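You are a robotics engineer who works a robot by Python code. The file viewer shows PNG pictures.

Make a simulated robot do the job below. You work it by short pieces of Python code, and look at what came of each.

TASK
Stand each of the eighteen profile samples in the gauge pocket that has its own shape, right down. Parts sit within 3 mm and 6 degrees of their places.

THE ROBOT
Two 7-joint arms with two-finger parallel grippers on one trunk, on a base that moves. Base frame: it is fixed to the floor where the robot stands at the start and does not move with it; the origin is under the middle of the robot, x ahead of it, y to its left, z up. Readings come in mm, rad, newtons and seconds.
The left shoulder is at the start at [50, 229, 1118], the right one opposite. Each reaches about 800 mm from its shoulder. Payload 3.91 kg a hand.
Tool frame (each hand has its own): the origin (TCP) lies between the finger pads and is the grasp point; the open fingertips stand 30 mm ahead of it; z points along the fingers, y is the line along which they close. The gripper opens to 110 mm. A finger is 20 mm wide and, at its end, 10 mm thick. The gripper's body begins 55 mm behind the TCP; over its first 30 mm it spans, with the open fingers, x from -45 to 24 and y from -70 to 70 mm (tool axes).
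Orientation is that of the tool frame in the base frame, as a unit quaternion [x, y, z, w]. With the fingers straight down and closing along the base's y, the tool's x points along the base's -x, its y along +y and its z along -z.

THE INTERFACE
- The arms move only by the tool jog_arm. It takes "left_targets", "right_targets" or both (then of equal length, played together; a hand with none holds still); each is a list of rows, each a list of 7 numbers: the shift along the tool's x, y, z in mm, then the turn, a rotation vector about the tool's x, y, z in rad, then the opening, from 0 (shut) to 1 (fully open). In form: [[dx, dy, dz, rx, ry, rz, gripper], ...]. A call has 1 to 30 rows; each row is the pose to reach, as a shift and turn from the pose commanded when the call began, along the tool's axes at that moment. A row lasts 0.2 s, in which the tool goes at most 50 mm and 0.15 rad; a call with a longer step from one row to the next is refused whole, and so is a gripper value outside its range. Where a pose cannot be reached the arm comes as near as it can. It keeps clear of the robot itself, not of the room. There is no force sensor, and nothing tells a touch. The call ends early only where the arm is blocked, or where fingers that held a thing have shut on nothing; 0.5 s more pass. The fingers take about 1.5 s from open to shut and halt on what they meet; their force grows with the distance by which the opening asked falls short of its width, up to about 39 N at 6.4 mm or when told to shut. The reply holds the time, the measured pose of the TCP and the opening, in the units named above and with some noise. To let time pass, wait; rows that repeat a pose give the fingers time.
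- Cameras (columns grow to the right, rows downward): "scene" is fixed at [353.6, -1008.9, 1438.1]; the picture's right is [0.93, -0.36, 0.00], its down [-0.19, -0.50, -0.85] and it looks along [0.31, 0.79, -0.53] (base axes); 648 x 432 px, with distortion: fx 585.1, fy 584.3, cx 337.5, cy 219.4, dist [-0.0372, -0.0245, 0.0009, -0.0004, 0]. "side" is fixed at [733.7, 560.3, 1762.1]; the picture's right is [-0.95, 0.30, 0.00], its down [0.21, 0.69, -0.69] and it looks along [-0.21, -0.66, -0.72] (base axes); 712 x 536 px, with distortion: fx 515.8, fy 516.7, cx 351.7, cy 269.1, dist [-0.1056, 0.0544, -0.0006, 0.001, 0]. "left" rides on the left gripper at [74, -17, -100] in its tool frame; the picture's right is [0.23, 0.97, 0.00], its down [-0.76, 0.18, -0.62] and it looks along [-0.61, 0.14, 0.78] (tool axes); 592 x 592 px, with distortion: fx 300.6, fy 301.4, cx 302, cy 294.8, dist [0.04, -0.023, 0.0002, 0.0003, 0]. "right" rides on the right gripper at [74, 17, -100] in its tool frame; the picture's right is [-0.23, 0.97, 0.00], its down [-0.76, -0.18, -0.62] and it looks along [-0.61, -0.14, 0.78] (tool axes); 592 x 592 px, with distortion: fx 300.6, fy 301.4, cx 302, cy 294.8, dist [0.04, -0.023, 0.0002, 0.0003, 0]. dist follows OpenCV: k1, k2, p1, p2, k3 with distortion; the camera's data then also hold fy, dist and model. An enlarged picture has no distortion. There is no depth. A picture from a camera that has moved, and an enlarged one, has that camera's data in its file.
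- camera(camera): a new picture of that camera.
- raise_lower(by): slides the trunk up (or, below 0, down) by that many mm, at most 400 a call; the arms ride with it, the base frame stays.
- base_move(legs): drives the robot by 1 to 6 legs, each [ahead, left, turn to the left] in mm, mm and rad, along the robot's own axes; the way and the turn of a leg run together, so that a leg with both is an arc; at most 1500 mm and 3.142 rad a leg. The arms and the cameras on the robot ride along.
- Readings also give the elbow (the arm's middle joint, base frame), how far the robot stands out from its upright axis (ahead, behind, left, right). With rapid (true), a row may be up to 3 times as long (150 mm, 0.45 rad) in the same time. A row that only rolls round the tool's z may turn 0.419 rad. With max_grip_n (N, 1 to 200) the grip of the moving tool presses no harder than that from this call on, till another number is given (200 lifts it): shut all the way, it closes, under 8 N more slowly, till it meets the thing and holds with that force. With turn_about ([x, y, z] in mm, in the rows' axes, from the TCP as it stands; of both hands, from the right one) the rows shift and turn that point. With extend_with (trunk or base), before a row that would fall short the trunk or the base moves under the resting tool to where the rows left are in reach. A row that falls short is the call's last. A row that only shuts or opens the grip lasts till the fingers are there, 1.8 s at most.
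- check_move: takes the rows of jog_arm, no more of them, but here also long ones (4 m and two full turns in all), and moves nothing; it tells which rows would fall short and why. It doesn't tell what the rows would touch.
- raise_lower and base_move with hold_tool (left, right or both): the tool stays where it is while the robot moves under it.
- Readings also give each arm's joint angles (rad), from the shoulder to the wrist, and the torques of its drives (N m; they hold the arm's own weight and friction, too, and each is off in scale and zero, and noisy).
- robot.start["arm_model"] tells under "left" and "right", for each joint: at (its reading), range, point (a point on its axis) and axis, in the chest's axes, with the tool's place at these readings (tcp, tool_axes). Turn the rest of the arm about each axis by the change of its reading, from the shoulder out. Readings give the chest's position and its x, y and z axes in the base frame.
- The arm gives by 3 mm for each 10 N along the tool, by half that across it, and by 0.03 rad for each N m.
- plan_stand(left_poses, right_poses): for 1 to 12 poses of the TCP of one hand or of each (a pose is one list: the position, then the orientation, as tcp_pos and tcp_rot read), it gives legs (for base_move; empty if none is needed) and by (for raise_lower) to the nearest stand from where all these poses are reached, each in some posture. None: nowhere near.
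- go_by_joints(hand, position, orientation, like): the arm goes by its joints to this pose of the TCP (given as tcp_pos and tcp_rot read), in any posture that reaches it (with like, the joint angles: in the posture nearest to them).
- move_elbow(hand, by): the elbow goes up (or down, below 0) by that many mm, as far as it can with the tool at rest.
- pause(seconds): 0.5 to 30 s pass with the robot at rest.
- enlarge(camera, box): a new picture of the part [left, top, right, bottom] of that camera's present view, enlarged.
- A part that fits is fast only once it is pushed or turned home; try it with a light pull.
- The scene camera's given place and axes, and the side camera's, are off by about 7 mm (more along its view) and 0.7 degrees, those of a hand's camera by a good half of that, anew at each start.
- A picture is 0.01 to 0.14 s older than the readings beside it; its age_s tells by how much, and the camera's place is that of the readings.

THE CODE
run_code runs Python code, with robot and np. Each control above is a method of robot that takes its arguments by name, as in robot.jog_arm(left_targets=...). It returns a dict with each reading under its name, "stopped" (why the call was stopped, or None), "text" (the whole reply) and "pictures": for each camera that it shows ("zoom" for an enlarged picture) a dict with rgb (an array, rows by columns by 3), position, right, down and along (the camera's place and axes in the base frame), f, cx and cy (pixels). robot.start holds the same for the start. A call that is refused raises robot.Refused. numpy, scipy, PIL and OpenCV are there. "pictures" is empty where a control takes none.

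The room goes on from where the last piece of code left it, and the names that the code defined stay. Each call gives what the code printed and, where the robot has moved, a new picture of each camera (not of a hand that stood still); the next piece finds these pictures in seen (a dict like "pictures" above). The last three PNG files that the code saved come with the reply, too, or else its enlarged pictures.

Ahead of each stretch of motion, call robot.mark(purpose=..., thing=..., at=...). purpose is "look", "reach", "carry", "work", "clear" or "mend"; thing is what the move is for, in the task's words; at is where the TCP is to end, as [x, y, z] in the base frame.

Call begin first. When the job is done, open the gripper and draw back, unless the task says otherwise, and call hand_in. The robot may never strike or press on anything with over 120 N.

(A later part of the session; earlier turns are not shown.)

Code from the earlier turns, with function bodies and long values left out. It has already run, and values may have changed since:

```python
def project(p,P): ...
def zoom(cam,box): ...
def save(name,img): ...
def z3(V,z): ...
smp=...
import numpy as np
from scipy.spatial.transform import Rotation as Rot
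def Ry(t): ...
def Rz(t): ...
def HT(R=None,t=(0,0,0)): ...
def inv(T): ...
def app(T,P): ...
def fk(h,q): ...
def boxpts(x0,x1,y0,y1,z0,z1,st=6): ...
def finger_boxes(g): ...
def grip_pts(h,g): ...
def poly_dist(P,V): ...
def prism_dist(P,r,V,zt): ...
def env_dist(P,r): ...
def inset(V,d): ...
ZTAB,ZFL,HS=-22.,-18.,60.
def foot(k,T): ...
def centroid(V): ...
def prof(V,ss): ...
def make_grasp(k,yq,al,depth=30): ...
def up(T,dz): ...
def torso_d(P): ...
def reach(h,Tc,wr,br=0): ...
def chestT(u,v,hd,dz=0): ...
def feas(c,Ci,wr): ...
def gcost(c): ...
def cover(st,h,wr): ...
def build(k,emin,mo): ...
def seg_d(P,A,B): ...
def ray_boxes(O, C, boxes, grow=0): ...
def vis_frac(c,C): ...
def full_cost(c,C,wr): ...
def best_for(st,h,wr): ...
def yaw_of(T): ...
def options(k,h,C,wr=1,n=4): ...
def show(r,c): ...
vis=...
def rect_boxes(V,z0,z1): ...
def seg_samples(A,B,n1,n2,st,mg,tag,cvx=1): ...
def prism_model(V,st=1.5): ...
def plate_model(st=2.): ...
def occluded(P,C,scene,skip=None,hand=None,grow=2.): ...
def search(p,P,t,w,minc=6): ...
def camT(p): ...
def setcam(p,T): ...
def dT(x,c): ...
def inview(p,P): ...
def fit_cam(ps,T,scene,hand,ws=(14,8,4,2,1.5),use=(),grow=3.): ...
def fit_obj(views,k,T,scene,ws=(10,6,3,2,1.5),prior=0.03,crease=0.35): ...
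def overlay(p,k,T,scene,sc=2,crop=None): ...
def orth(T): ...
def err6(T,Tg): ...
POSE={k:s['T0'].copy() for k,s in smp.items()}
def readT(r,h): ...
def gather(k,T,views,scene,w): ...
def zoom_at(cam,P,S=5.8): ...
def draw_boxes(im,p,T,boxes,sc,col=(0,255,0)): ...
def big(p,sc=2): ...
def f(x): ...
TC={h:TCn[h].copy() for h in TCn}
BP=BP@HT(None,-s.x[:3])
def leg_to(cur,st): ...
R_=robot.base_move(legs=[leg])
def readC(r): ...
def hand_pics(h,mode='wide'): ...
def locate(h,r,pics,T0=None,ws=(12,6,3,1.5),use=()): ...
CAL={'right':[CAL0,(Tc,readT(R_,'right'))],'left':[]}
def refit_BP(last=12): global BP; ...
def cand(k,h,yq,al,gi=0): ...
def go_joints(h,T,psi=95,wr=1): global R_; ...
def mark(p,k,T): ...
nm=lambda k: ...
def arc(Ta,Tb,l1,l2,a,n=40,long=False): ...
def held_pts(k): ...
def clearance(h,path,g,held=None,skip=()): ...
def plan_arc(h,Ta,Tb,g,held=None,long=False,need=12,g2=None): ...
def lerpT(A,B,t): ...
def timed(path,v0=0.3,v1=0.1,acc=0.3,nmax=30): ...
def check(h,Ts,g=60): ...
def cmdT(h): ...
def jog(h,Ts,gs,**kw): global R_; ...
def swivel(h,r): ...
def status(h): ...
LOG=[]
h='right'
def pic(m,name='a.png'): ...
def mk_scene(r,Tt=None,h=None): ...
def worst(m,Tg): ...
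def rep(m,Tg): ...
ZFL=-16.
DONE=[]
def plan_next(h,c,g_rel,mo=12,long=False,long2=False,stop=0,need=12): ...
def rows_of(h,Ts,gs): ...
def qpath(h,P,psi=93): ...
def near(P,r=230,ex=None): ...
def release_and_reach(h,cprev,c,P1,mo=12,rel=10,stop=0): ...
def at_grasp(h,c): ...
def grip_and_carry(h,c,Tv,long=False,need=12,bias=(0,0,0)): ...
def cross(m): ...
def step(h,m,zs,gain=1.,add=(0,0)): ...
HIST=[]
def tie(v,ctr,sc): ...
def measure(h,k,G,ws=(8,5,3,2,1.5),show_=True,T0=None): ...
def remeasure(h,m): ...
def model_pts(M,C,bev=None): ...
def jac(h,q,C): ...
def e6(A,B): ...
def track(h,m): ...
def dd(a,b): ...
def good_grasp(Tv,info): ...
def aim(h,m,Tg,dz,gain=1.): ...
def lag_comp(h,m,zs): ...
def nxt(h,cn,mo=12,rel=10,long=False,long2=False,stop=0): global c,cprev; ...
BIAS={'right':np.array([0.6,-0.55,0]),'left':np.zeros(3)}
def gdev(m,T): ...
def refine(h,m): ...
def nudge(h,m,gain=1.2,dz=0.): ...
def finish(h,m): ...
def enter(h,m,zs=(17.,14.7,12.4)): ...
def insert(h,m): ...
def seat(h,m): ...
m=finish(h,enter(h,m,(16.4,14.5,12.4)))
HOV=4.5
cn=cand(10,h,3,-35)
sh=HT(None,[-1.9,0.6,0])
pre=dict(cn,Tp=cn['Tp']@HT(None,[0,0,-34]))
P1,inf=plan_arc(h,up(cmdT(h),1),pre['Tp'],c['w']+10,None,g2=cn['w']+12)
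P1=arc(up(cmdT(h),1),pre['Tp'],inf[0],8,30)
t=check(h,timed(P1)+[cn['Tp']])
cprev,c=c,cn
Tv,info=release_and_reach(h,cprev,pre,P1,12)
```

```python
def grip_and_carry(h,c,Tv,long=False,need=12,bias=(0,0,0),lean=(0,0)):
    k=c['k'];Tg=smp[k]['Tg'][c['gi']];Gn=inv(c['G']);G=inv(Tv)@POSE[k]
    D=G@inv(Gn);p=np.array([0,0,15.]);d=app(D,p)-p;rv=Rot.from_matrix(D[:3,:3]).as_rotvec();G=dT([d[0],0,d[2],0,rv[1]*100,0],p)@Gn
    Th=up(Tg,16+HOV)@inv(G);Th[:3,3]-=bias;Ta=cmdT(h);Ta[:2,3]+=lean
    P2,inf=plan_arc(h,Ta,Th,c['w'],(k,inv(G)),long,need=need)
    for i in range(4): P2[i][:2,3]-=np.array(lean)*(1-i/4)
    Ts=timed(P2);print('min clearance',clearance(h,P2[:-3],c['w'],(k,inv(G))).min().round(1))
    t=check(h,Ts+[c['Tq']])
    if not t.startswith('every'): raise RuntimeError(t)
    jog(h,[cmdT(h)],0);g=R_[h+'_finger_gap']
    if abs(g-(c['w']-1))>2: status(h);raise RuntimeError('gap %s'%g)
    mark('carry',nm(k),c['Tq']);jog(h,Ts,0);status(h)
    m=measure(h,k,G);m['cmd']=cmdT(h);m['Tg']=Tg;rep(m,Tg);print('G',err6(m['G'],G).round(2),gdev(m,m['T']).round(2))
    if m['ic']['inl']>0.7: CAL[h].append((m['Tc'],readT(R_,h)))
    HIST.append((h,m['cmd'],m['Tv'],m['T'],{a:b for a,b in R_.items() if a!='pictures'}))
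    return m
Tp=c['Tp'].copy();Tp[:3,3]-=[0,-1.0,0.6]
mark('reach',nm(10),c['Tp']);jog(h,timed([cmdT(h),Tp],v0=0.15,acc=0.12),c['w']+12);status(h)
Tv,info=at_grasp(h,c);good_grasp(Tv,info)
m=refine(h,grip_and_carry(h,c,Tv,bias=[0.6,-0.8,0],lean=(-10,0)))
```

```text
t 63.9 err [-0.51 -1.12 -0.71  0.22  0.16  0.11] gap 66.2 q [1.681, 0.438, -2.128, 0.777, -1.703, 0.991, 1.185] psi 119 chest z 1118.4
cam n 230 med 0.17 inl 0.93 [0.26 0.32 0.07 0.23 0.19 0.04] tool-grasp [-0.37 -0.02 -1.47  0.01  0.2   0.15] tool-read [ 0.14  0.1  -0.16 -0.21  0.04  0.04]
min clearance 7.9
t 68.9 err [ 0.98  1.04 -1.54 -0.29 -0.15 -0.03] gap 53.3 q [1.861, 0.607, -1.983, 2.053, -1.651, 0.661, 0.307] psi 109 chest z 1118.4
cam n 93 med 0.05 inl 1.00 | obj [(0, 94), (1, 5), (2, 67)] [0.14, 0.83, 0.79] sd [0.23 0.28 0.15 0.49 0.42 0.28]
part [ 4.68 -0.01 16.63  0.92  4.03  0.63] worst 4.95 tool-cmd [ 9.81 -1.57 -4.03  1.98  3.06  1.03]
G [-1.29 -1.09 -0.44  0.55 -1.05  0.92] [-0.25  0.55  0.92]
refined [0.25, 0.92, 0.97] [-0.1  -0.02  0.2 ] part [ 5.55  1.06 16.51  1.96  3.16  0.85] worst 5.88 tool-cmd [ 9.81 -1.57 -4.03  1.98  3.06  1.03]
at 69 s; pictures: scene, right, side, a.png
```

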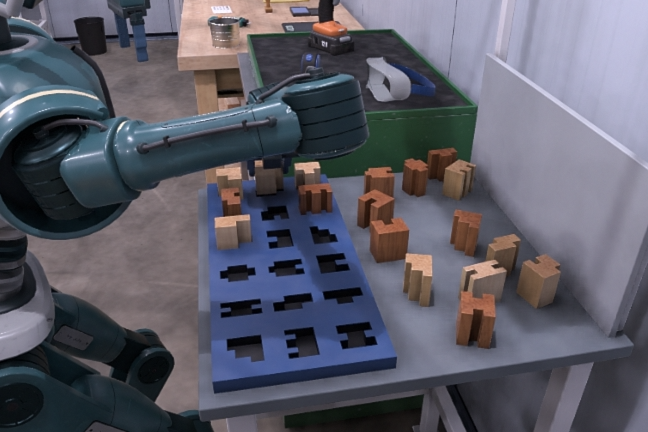

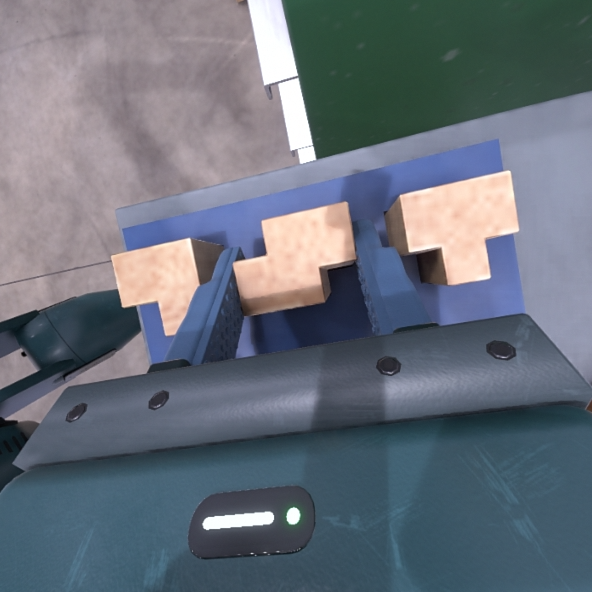

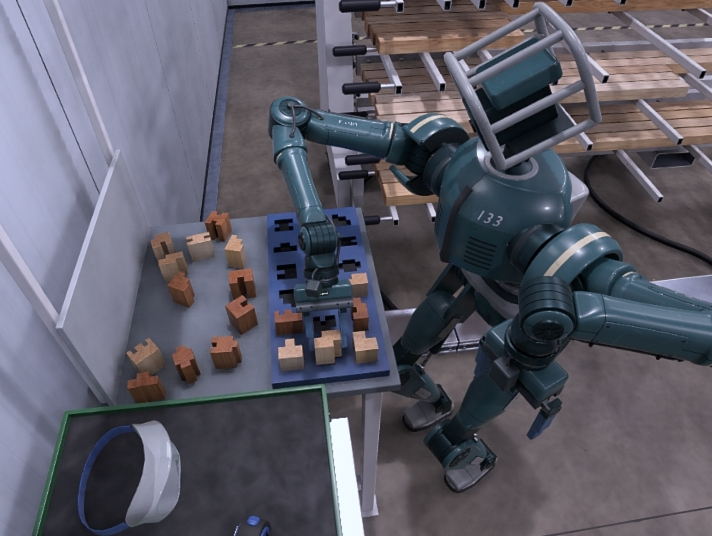

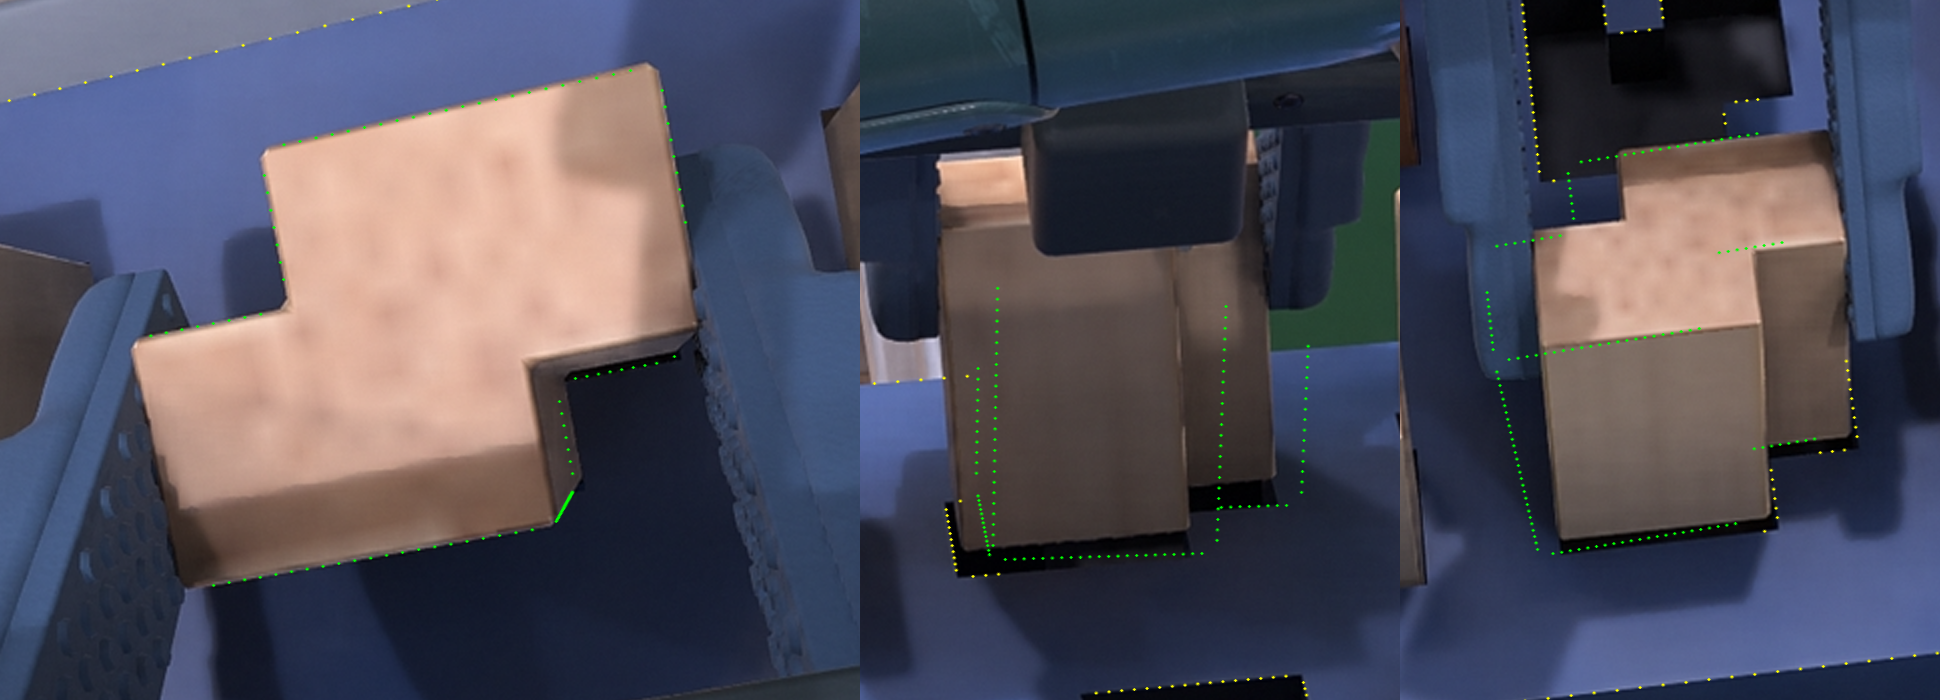

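```python
CAL[h].pop()
srcc=vis[vis.index('def fit_cam'):vis.index('def fit_obj')].replace('    for w in ws:','    Tpri=T@inv(TC[hand])\n    for w in ws:',1)
srcc=srcc.replace("f=lambda x:np.concatenate([((project(setcam(p,dT(x,C)@T),P)-uv)*n).sum(1) for p,P,uv,n in D]+[x*0.02])",
 "fs=max(0.3,w/4);rb=lambda r:fs*np.sign(r)*np.sqrt(np.log1p((r/fs)**2));f0=lambda x:np.concatenate([((project(setcam(p,dT(x,C)@T),P)-uv)*n).sum(1) for p,P,uv,n in D]+[[]]);f=lambda x:np.r_[rb(f0(x)),err6(dT(x,C)@T@inv(TC[hand]),Tpri)/PSD[hand]*0.5]")
srcc=srcc.replace("s=least_squares(f,np.zeros(6),loss='cauchy',f_scale=max(0.3,w/4));","s=least_squares(f,np.zeros(6));s.fun=f0(s.x);")
exec(srcc);PSD={'right':np.array([1,1,1,.15,.15,.15]),'left':np.array([5,5,5,.6,.6,.6])}
def fit_seated(k,views,sc):
    Tg=min(smp[k]['Tg'],key=lambda T:abs(err6(POSE[k],T)[5]))
    T,io=fit_obj(views,k,POSE[k],sc,ws=(4,2,1.5),extra=lambda T:np.r_[err6(T,Tg)[2:5]/[.03,.03,.03],err6(T,POSE[k])[[0,1,5]]/.6])
    print('  seated',k,err6(T,Tg).round(2),io['n'],io['med'],io['sd'][:2].round(2));POSE[k]=T;sc['S'][k]=T
    return io['sd'][:2].max()<0.15
def measure(h,k,G,ws=(8,5,3,2,1.5),show_=True,T0=None):
    Tt=inv(BP)@readT(R_,h) if T0 is None else T0
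    POSE[k]=Tt@G;ctr=POSE[k][:3,3]+[0,0,30]
    fx=[zoom_at('scene',ctr),zoom_at('side',ctr)]
    raw=setcam(dict(robot.start['pictures'][h]),TC[h]);uv=project(raw,app(G,np.vstack([z3(smp[k]['B'],0),z3(smp[k]['B'],HS)])));cc=(uv.max(0)+uv.min(0))/2;w=max(130,np.ptp(uv,axis=0).max()/2+25)
    pics=hand_pics(h)+[dict(zoom(h,np.clip([cc[0]-w,cc[1]-w,cc[0]+w,cc[1]+w],0,592)),hand=h)]
    Tc,Tv,ic=locate(h,R_,pics[:2],T0=Tt,ws=(10,6,3,1.5));use=[]
    sc=mk_scene(R_,Tv,h);sc['S'][k]=Tv@G
    for v in fx: tie(v,ctr,sc)
    if ic['n']<170:
        for j in near(ctr,130,k):
            if j in DONE:
                P=POSE[j][:3,3]+[0,0,40];vv=[zoom_at('scene',P),zoom_at('side',P)]
                for v in vv: tie(v,P,sc)
                if fit_seated(j,vv,sc): use.append(j)
            else: use.append(j)
        Tc,Tv,ic=locate(h,R_,pics[:2],T0=Tt,ws=(10,6,3,1.5),use=use);sc=mk_scene(R_,Tv,h)
    Ts=Tv@G;sc['S'][k]=Ts
    views=[setcam(pics[2],Tc)]+fx
    T,io=fit_obj(views,k,Ts,sc,ws=ws);POSE[k]=T;sc['S'][k]=T
    m=dict(T=T,Tv=Tv,Tc=Tc,G=inv(Tv)@T,views=views,sc=sc,io=io,ic=ic,k=k,pics=pics,use=use,dr=err6(Tv,Tt))
    print('cam n',ic['n'],'med %.2f inl %.2f'%(ic['med'],ic['inl']),'vs reading',m['dr'].round(2),'| obj',io['n'],io['med'],'sd',io['sd'].round(2))
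    if show_: pic(m)
    return m
def track(h,m):
    k=m['k'];Tt=inv(BP)@readT(R_,h);POSE[k]=Tt@m['G'];pics=hand_pics(h);Tc,Tv,ic=locate(h,R_,pics,ws=(8,5,3,1.5),use=m['use'])
    n=dict(m,T=Tv@m['G'],Tv=Tv,Tc=Tc,ic=ic,cmd=cmdT(h),pics=pics);POSE[k]=n['T'];print('cam n',ic['n'],'med %.2f inl %.2f'%(ic['med'],ic['inl']),end=' ');rep(n,m['Tg'])
    HIST.append((h,n['cmd'],n['Tv'],n['T'],{a:b for a,b in R_.items() if a!='pictures'}));return n
Tg=m['Tg'];G=inv(Tv)@smp[10]['T0']
m=measure(h,10,G);m['cmd']=cmdT(h);m['Tg']=Tg;rep(m,Tg);print(gdev(m,m['T']).round(2));cross(m);m=refine(h,m)
```

```text
seated 1 [ 0.06 -0.57 -0.   -0.   -0.   -0.2 ] [(0, 72), (1, 98)] [0.36, 0.16] [0.06 0.07]
  seated 3 [0.02 0.45 0.   0.   0.   0.31] [(0, 256), (1, 106)] [0.29, 0.19] [0.04 0.07]
  seated 12 [ 0.62  0.54 -0.    0.    0.   -0.09] [(0, 73), (1, 142)] [0.32, 0.17] [0.04 0.07]
  seated 17 [ 0.28 -0.54  0.01  0.   -0.   -0.04] [(0, 140), (1, 165)] [0.29, 0.26] [0.04 0.08]
cam n 264 med 0.11 inl 0.88 vs reading [ 0.15 -0.64  1.42  0.04 -0.06  0.01] | obj [(0, 103), (1, 84), (2, 136)] [0.25, 0.29, 0.14] sd [0.06 0.11 0.08 0.21 0.14 0.16]
part [ 0.76  0.86 19.87 -0.06 -0.28 -0.32] worst 1.01 tool-cmd [ 1.13  0.41 -0.12 -0.25 -0.21 -0.02]
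[-0.07 -0.22  0.21]
[0] [ 0.9   0.94 19.56  0.04 -0.48 -0.51] [0.14] [0.12 0.17 0.23 0.31 0.25 0.34]
[1, 2] [ 0.72  0.85 19.82  0.03 -0.14 -0.32] [0.24, 0.1] [0.06 0.16 0.11 0.33 0.18 0.19]
[0, 1] [ 0.79  0.93 19.69  0.01 -0.31 -0.32] [0.22, 0.32] [0.09 0.16 0.14 0.3  0.21 0.26]
[0, 2] [ 0.77  0.86 19.9  -0.06 -0.31 -0.37] [0.26, 0.14] [0.07 0.13 0.1  0.23 0.17 0.21]
refined [0.29, 0.28, 0.15] [-0.04 -0.1   0.14] part [ 0.72  0.87 19.88 -0.06 -0.21 -0.19] worst 0.96 tool-cmd [ 1.13  0.41 -0.12 -0.25 -0.21 -0.02]
at 69 s; pictures: a.png
```

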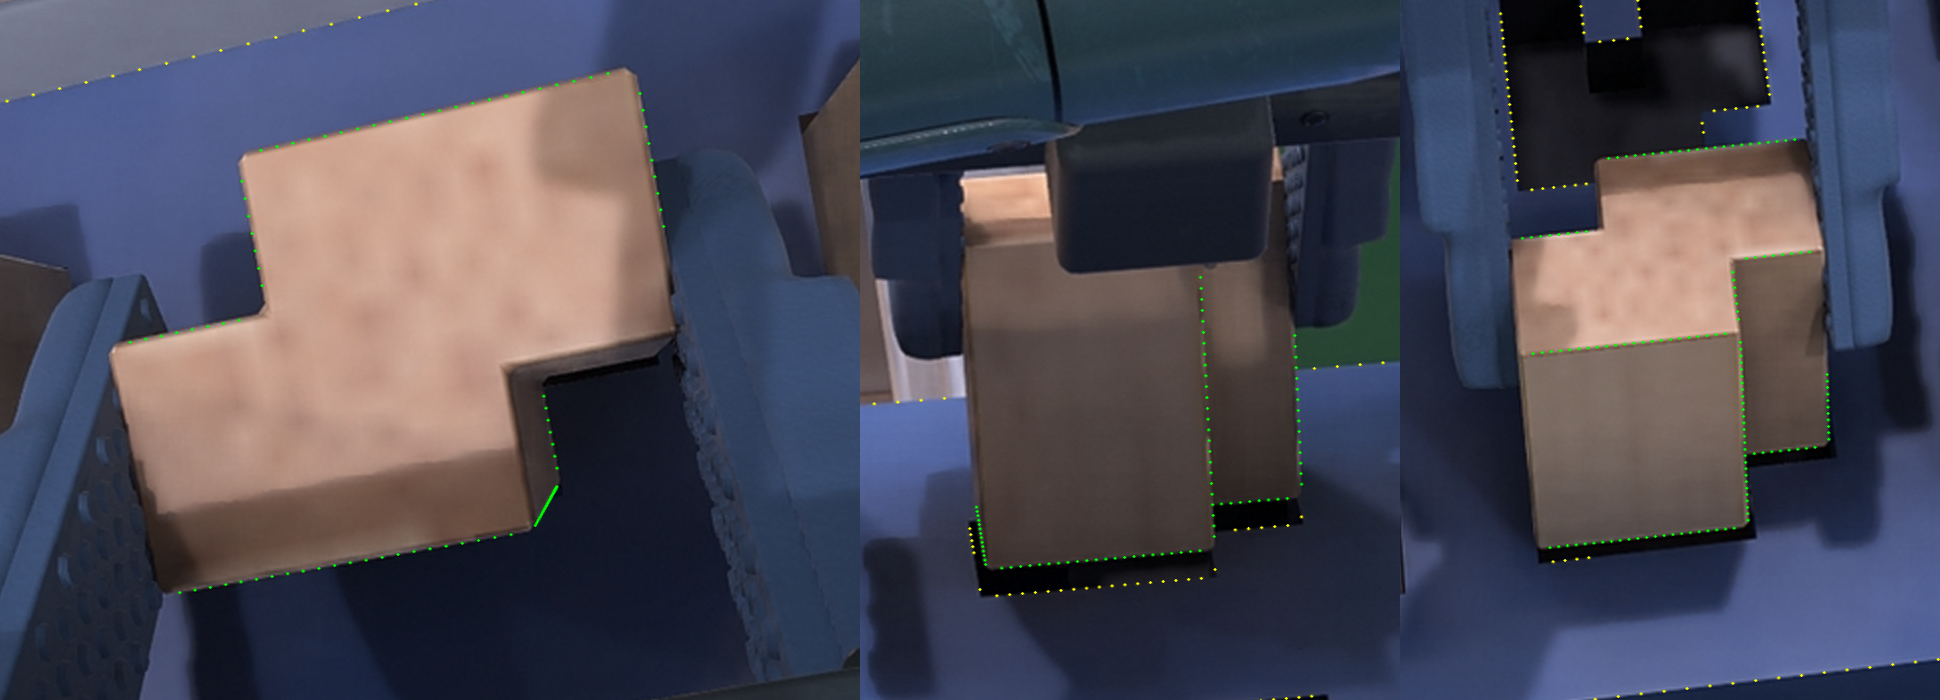

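```python
def seated(m): assert m['T'][2,3]<ZFL+0.8,'not down'
m=insert(h,m);seated(m)
BIAS[h]=np.array([0.7,-0.4,0])
Tv,info=nxt(h,cand(8,h,0,0),rel=8);good_grasp(Tv,info)
m=refine(h,grip_and_carry(h,c,Tv,bias=BIAS[h]))
```

```text
t 70.1 comp [-0.09 -0.08] dtorque [-1.   1.2 -0.9  0.4  0.   0.2  0.1]
cam n 280 med 0.11 inl 0.89 part [-0.6  -0.46 12.96  0.17 -0.25 -0.08] worst 0.63 tool-cmd [ 0.57 -0.21  0.4  -0.02 -0.25 -0.1 ]
t 71.0 [7.24, 0.38, 4.01, -0.16, -0.01, 0.08, 0.0]
cam n 280 med 0.10 inl 0.88 part [-0.45 -0.42  0.12  0.39 -0.29 -0.01] worst 0.45 tool-cmd [ 0.44 -0.59  1.38  0.21 -0.29 -0.03]
SEATED
arcs (42, 42, np.float64(13.0)) (30, 20, np.float64(24.0)) rows 11 15 clear [ 5.7 18.2] [23.7 14. ]
every row is in reach
t 74.3 err [ 1.69  0.24 -2.9   0.16  0.02  0.11] gap 66.1 q [1.885, 0.808, -2.101, 1.557, -1.339, 1.281, -0.592] psi 111 chest z 1118.2
cam n 436 med 0.19 inl 0.86 [0.03 0.06 0.04 0.04 0.02 0.01] tool-grasp [ 1.87 -0.11 -2.23  0.17  0.11  0.23] tool-read [ 0.18 -0.35  0.67  0.01  0.09  0.12]
min clearance 19.5
t 78.8 err [ 1.53  0.   -2.27  0.07  0.29 -0.11] gap 53.3 q [1.946, 0.805, -1.981, 2.169, -1.422, 1.316, -1.459] psi 107 chest z 1119.0
cam n 328 med 0.09 inl 1.00 vs reading [-0.46 -0.97  0.91 -0.02 -0.02 -0.02] | obj [(0, 230), (1, 132), (2, 108)] [0.33, 0.25, 0.17] sd [0.05 0.05 0.05 0.14 0.14 0.13]
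part [ 0.27 -0.54 18.65  0.19  0.31 -0.4 ] worst 0.67 tool-cmd [ 1.07 -0.97 -1.36  0.06  0.27 -0.13]
G [-0.17 -0.03  0.5  -0.14  0.04  0.26] [-0.15 -0.13  0.26]
refined [0.33, 0.25, 0.18] [-0.12 -0.08  0.2 ] part [ 0.27 -0.55 18.63  0.13  0.31 -0.33] worst 0.67 tool-cmd [ 1.07 -0.97 -1.36  0.06  0.27 -0.13]
at 79 s; pictures: scene, right, side, a.png
```

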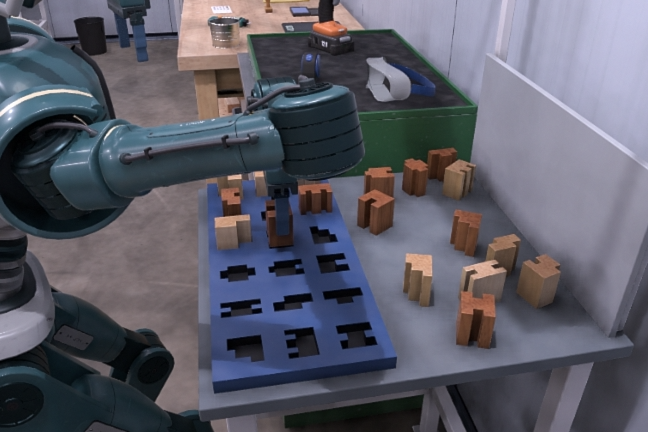

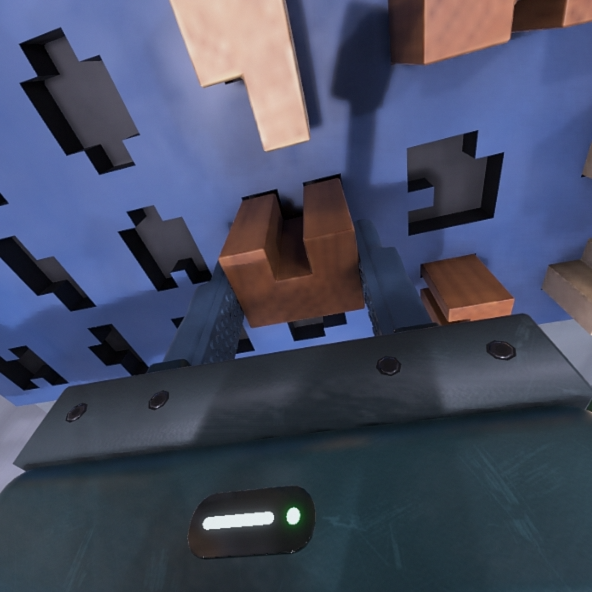

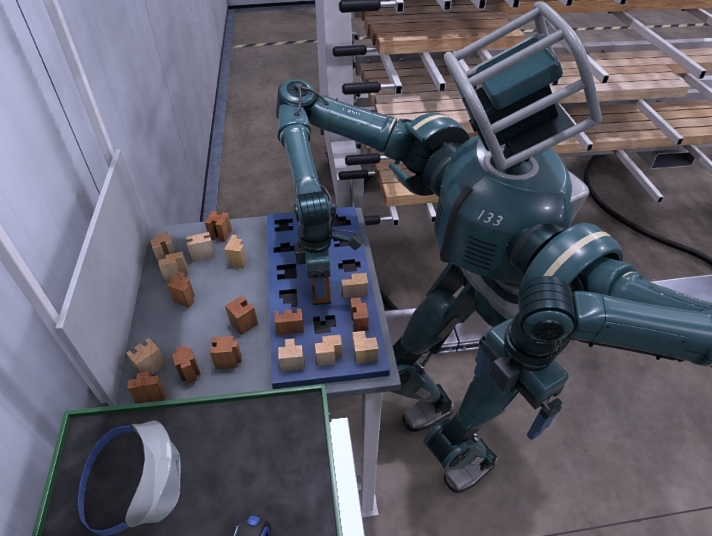

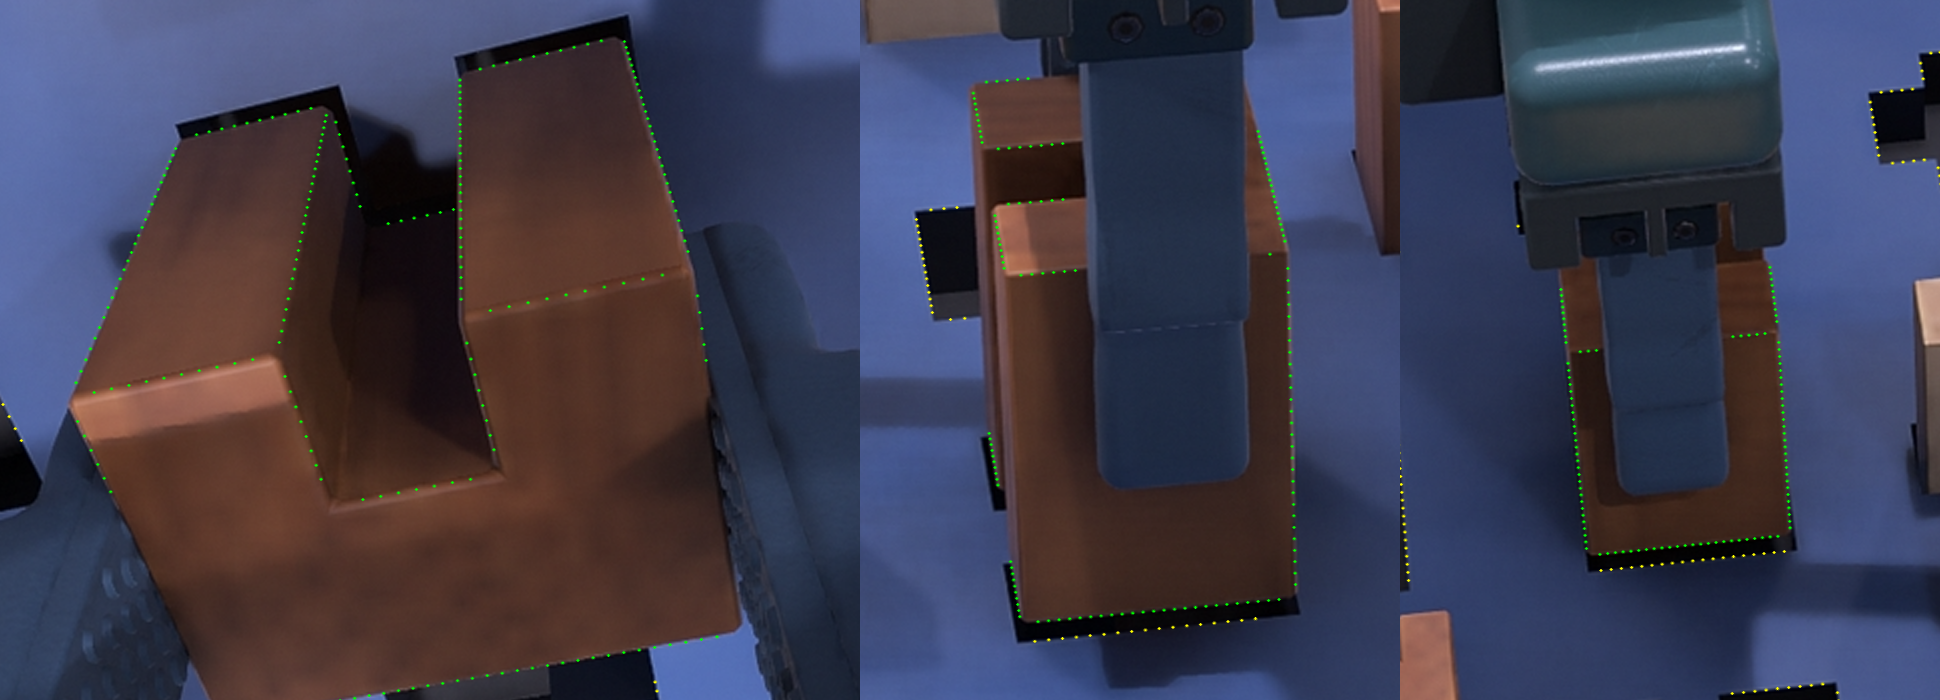

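```python
def good_grasp(Tv,info):
    e=err6(Tv,c['Tp']);assert abs(e[:2]).max()<2.8 and abs(e[2])<3.5 and abs(e[3:]).max()<1.2 and info['inl']>0.5,e
m=insert(h,m);seated(m)
Tv,info=nxt(h,cand(6,h,2,0));good_grasp(Tv,info)
m=refine(h,grip_and_carry(h,c,Tv,bias=BIAS[h]))
```

```text
t 79.9 comp [0.15 0.03] dtorque [-0.1 -0.  -0.3  0.1 -0.1 -0.1 -0. ]
cam n 307 med 0.09 inl 1.00 part [ 0.4   0.53 13.5   0.08  0.33  0.14] worst 0.58 tool-cmd [ 1.34 -0.39 -0.26  0.    0.28  0.01]
t 80.7 [7.55, -0.84, 4.82, -0.86, -0.05, -0.03, 0.12]
cam n 279 med 0.11 inl 0.99 part [-0.42 -0.15  0.12  0.1   0.27  0.15] worst 0.50 tool-cmd [ 0.62 -0.88  0.76  0.02  0.22  0.02]
SEATED
arcs (48, 42, np.float64(13.4)) (30, 20, np.float64(24.5)) rows 11 24 clear [12.6 30. ] [30. 14.]
every row is in reach
t 83.9 err [ 1.85 -0.79 -0.7   0.02  0.23  0.01] gap 64.2 q [1.868, 1.068, -2.054, 1.517, -1.412, 1.361, -2.04] psi 105 chest z 1118.9
cam n 242 med 0.15 inl 0.91 [0.15 0.11 0.06 0.09 0.1  0.03] tool-grasp [ 1.91 -1.11 -1.22  0.16  0.33  0.05] tool-read [ 0.05 -0.32 -0.52  0.15  0.1   0.04]
min clearance 19.5
t 90.1 err [0.53 0.28 0.02 0.03 0.02 0.23] gap 53.1 q [2.066, 0.745, -2.155, 1.979, -1.326, 1.225, 1.471] psi 114 chest z 1116.2
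cam n 312 med 0.09 inl 1.00 vs reading [ 0.28 -0.72 -0.3  -0.01 -0.11 -0.02] | obj [(0, 191), (1, 129), (2, 104)] [0.16, 0.21, 0.51] sd [0.04 0.06 0.05 0.13 0.11 0.13]
part [ 0.35  0.16 20.13  0.09 -0.22  0.12] worst 0.41 tool-cmd [ 0.81 -0.44 -0.28  0.02 -0.08  0.21]
G [ 0.16 -0.13  0.11  0.07  0.13  0.09] [-0.09  0.07  0.09]
refined [0.17, 0.22, 0.52] [-0.09  0.04  0.08] part [ 0.35  0.14 20.13  0.06 -0.22  0.14] worst 0.41 tool-cmd [ 0.81 -0.44 -0.28  0.02 -0.08  0.21]
at 90 s; pictures: scene, right, side, a.png
```

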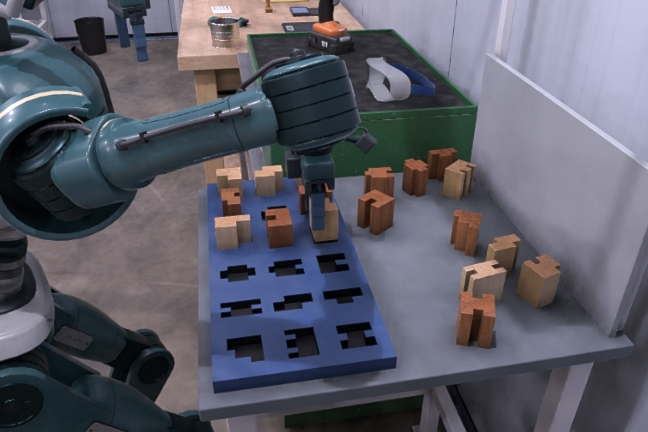

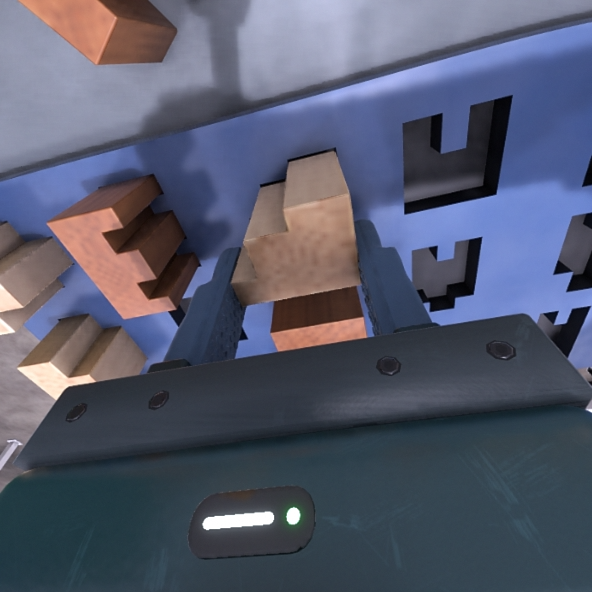

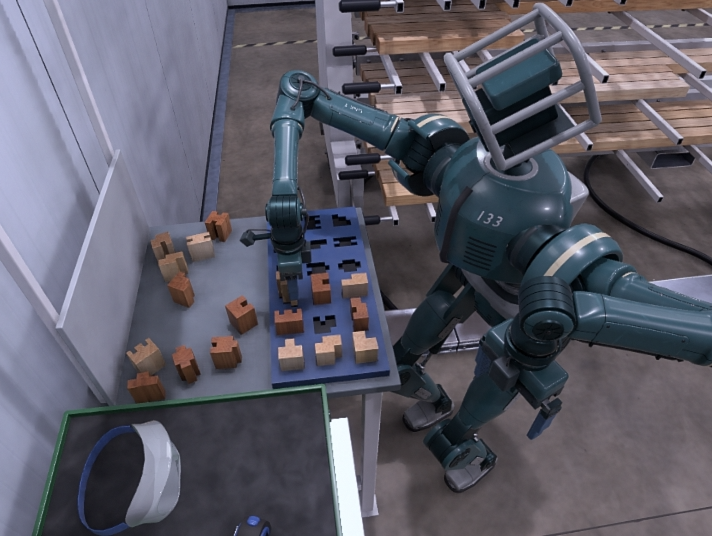

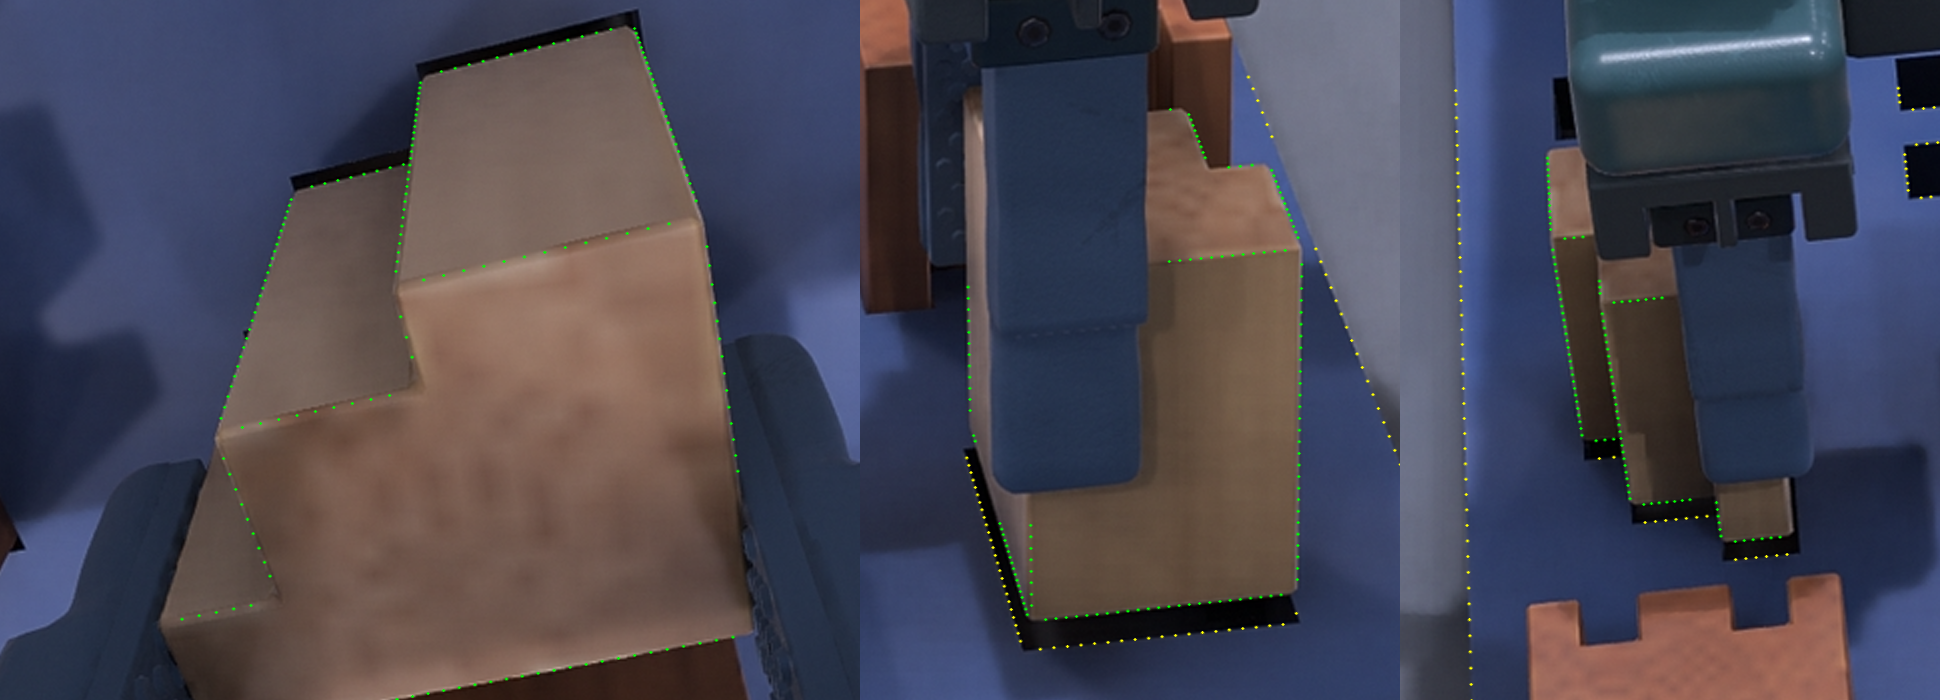

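```python
m=insert(h,m);seated(m)
Tv,info=nxt(h,cand(4,h,0,-30));good_grasp(Tv,info)
m=refine(h,grip_and_carry(h,c,Tv,bias=BIAS[h]))
```

```text
t 91.0 comp [0. 0.] dtorque [ 0.   0.2 -0.2 -0.4 -0.1 -0.1  0.1]
cam n 282 med 0.10 inl 1.00 part [ 0.31  0.22 12.4   0.06 -0.2   0.18] worst 0.40 tool-cmd [ 1.14 -0.23 -0.28  0.02 -0.06  0.25]
t 92.0 [7.77, -1.36, 5.08, -1.75, 0.03, -0.03, -0.04]
cam n 240 med 0.12 inl 1.00 part [ 0.18 -0.35  0.28  0.05 -0.24 -0.32] worst 0.46 tool-cmd [ 1.09 -0.6   0.89  0.02 -0.11 -0.17]
SEATED
arcs (48, 48, np.float64(17.1)) (54, 44, np.float64(16.4)) rows 13 25 clear [13.2 16. ] [18.6 12. ]
every row is in reach
t 95.6 err [-1.12  0.17 -0.58 -0.12  0.01 -0.19] gap 58.0 q [1.744, 0.946, -2.068, 1.03, -1.381, 0.805, 0.168] psi 111 chest z 1116.2
cam n 181 med 0.12 inl 0.93 [0.19 0.12 0.08 0.09 0.15 0.03] tool-grasp [-0.31 -0.36 -0.78  0.03  0.   -0.16] tool-read [ 0.81 -0.53 -0.2   0.14 -0.01  0.04]
min clearance 16.7
t 102.1 err [ 0.94 -0.54 -0.7   0.02  0.02 -0.23] gap 45.9 q [1.665, 0.546, -1.763, 1.621, -0.974, 1.503, -1.745] psi 99 chest z 1119.3
  seated 1 [ 0.08 -0.62  0.    0.    0.   -0.06] [(1, 98)] [0.1] [0.06 0.07]
  seated 3 [ 0.11  0.52  0.   -0.    0.    0.31] [(0, 97), (1, 94)] [0.27, 0.37] [0.04 0.14]
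  seated 6 [ 0.16 -0.34  0.    0.   -0.   -0.22] [(0, 163)] [0.2] [0.04 0.11]
  seated 8 [-0.38 -0.27  0.    0.   -0.    0.14] [(0, 145), (1, 28)] [0.13, 0.33] [0.04 0.08]
  seated 10 [-0.32 -0.66  0.    0.    0.    0.02] [(1, 123)] [0.16] [0.06 0.07]
  seated 12 [ 0.67  0.52 -0.    0.    0.   -0.09] [(0, 12), (1, 141)] [0.28, 0.21] [0.05 0.07]
  seated 13 [-0.45  0.46 -0.01 -0.    0.   -0.1 ] [(0, 166), (1, 142)] [0.22, 0.11] [0.04 0.05]
  seated 17 [ 0.26 -0.57  0.   -0.    0.   -0.07] [(0, 105), (1, 204)] [0.37, 0.23] [0.04 0.09]
cam n 720 med 0.17 inl 0.87 vs reading [-0.25 -0.66  0.54 -0.01  0.14 -0.03] | obj [(0, 113), (1, 48), (2, 135)] [0.37, 0.33, 0.25] sd [0.06 0.09 0.12 0.23 0.14 0.15]
part [-0.43 -1.05 20.09 -0.1   0.37 -0.22] worst 1.15 tool-cmd [ 0.69 -1.19 -0.16  0.01  0.16 -0.27]
G [ 0.09 -0.3   0.36  0.12  0.21  0.02] [-0.21  0.12  0.02]
refined [0.38, 0.32, 0.24] [-0.21  0.03  0.02] part [-0.44 -0.99 20.1  -0.03  0.39 -0.27] worst 1.11 tool-cmd [ 0.69 -1.19 -0.16  0.01  0.16 -0.27]
at 102 s; pictures: scene, right, side, a.png
```

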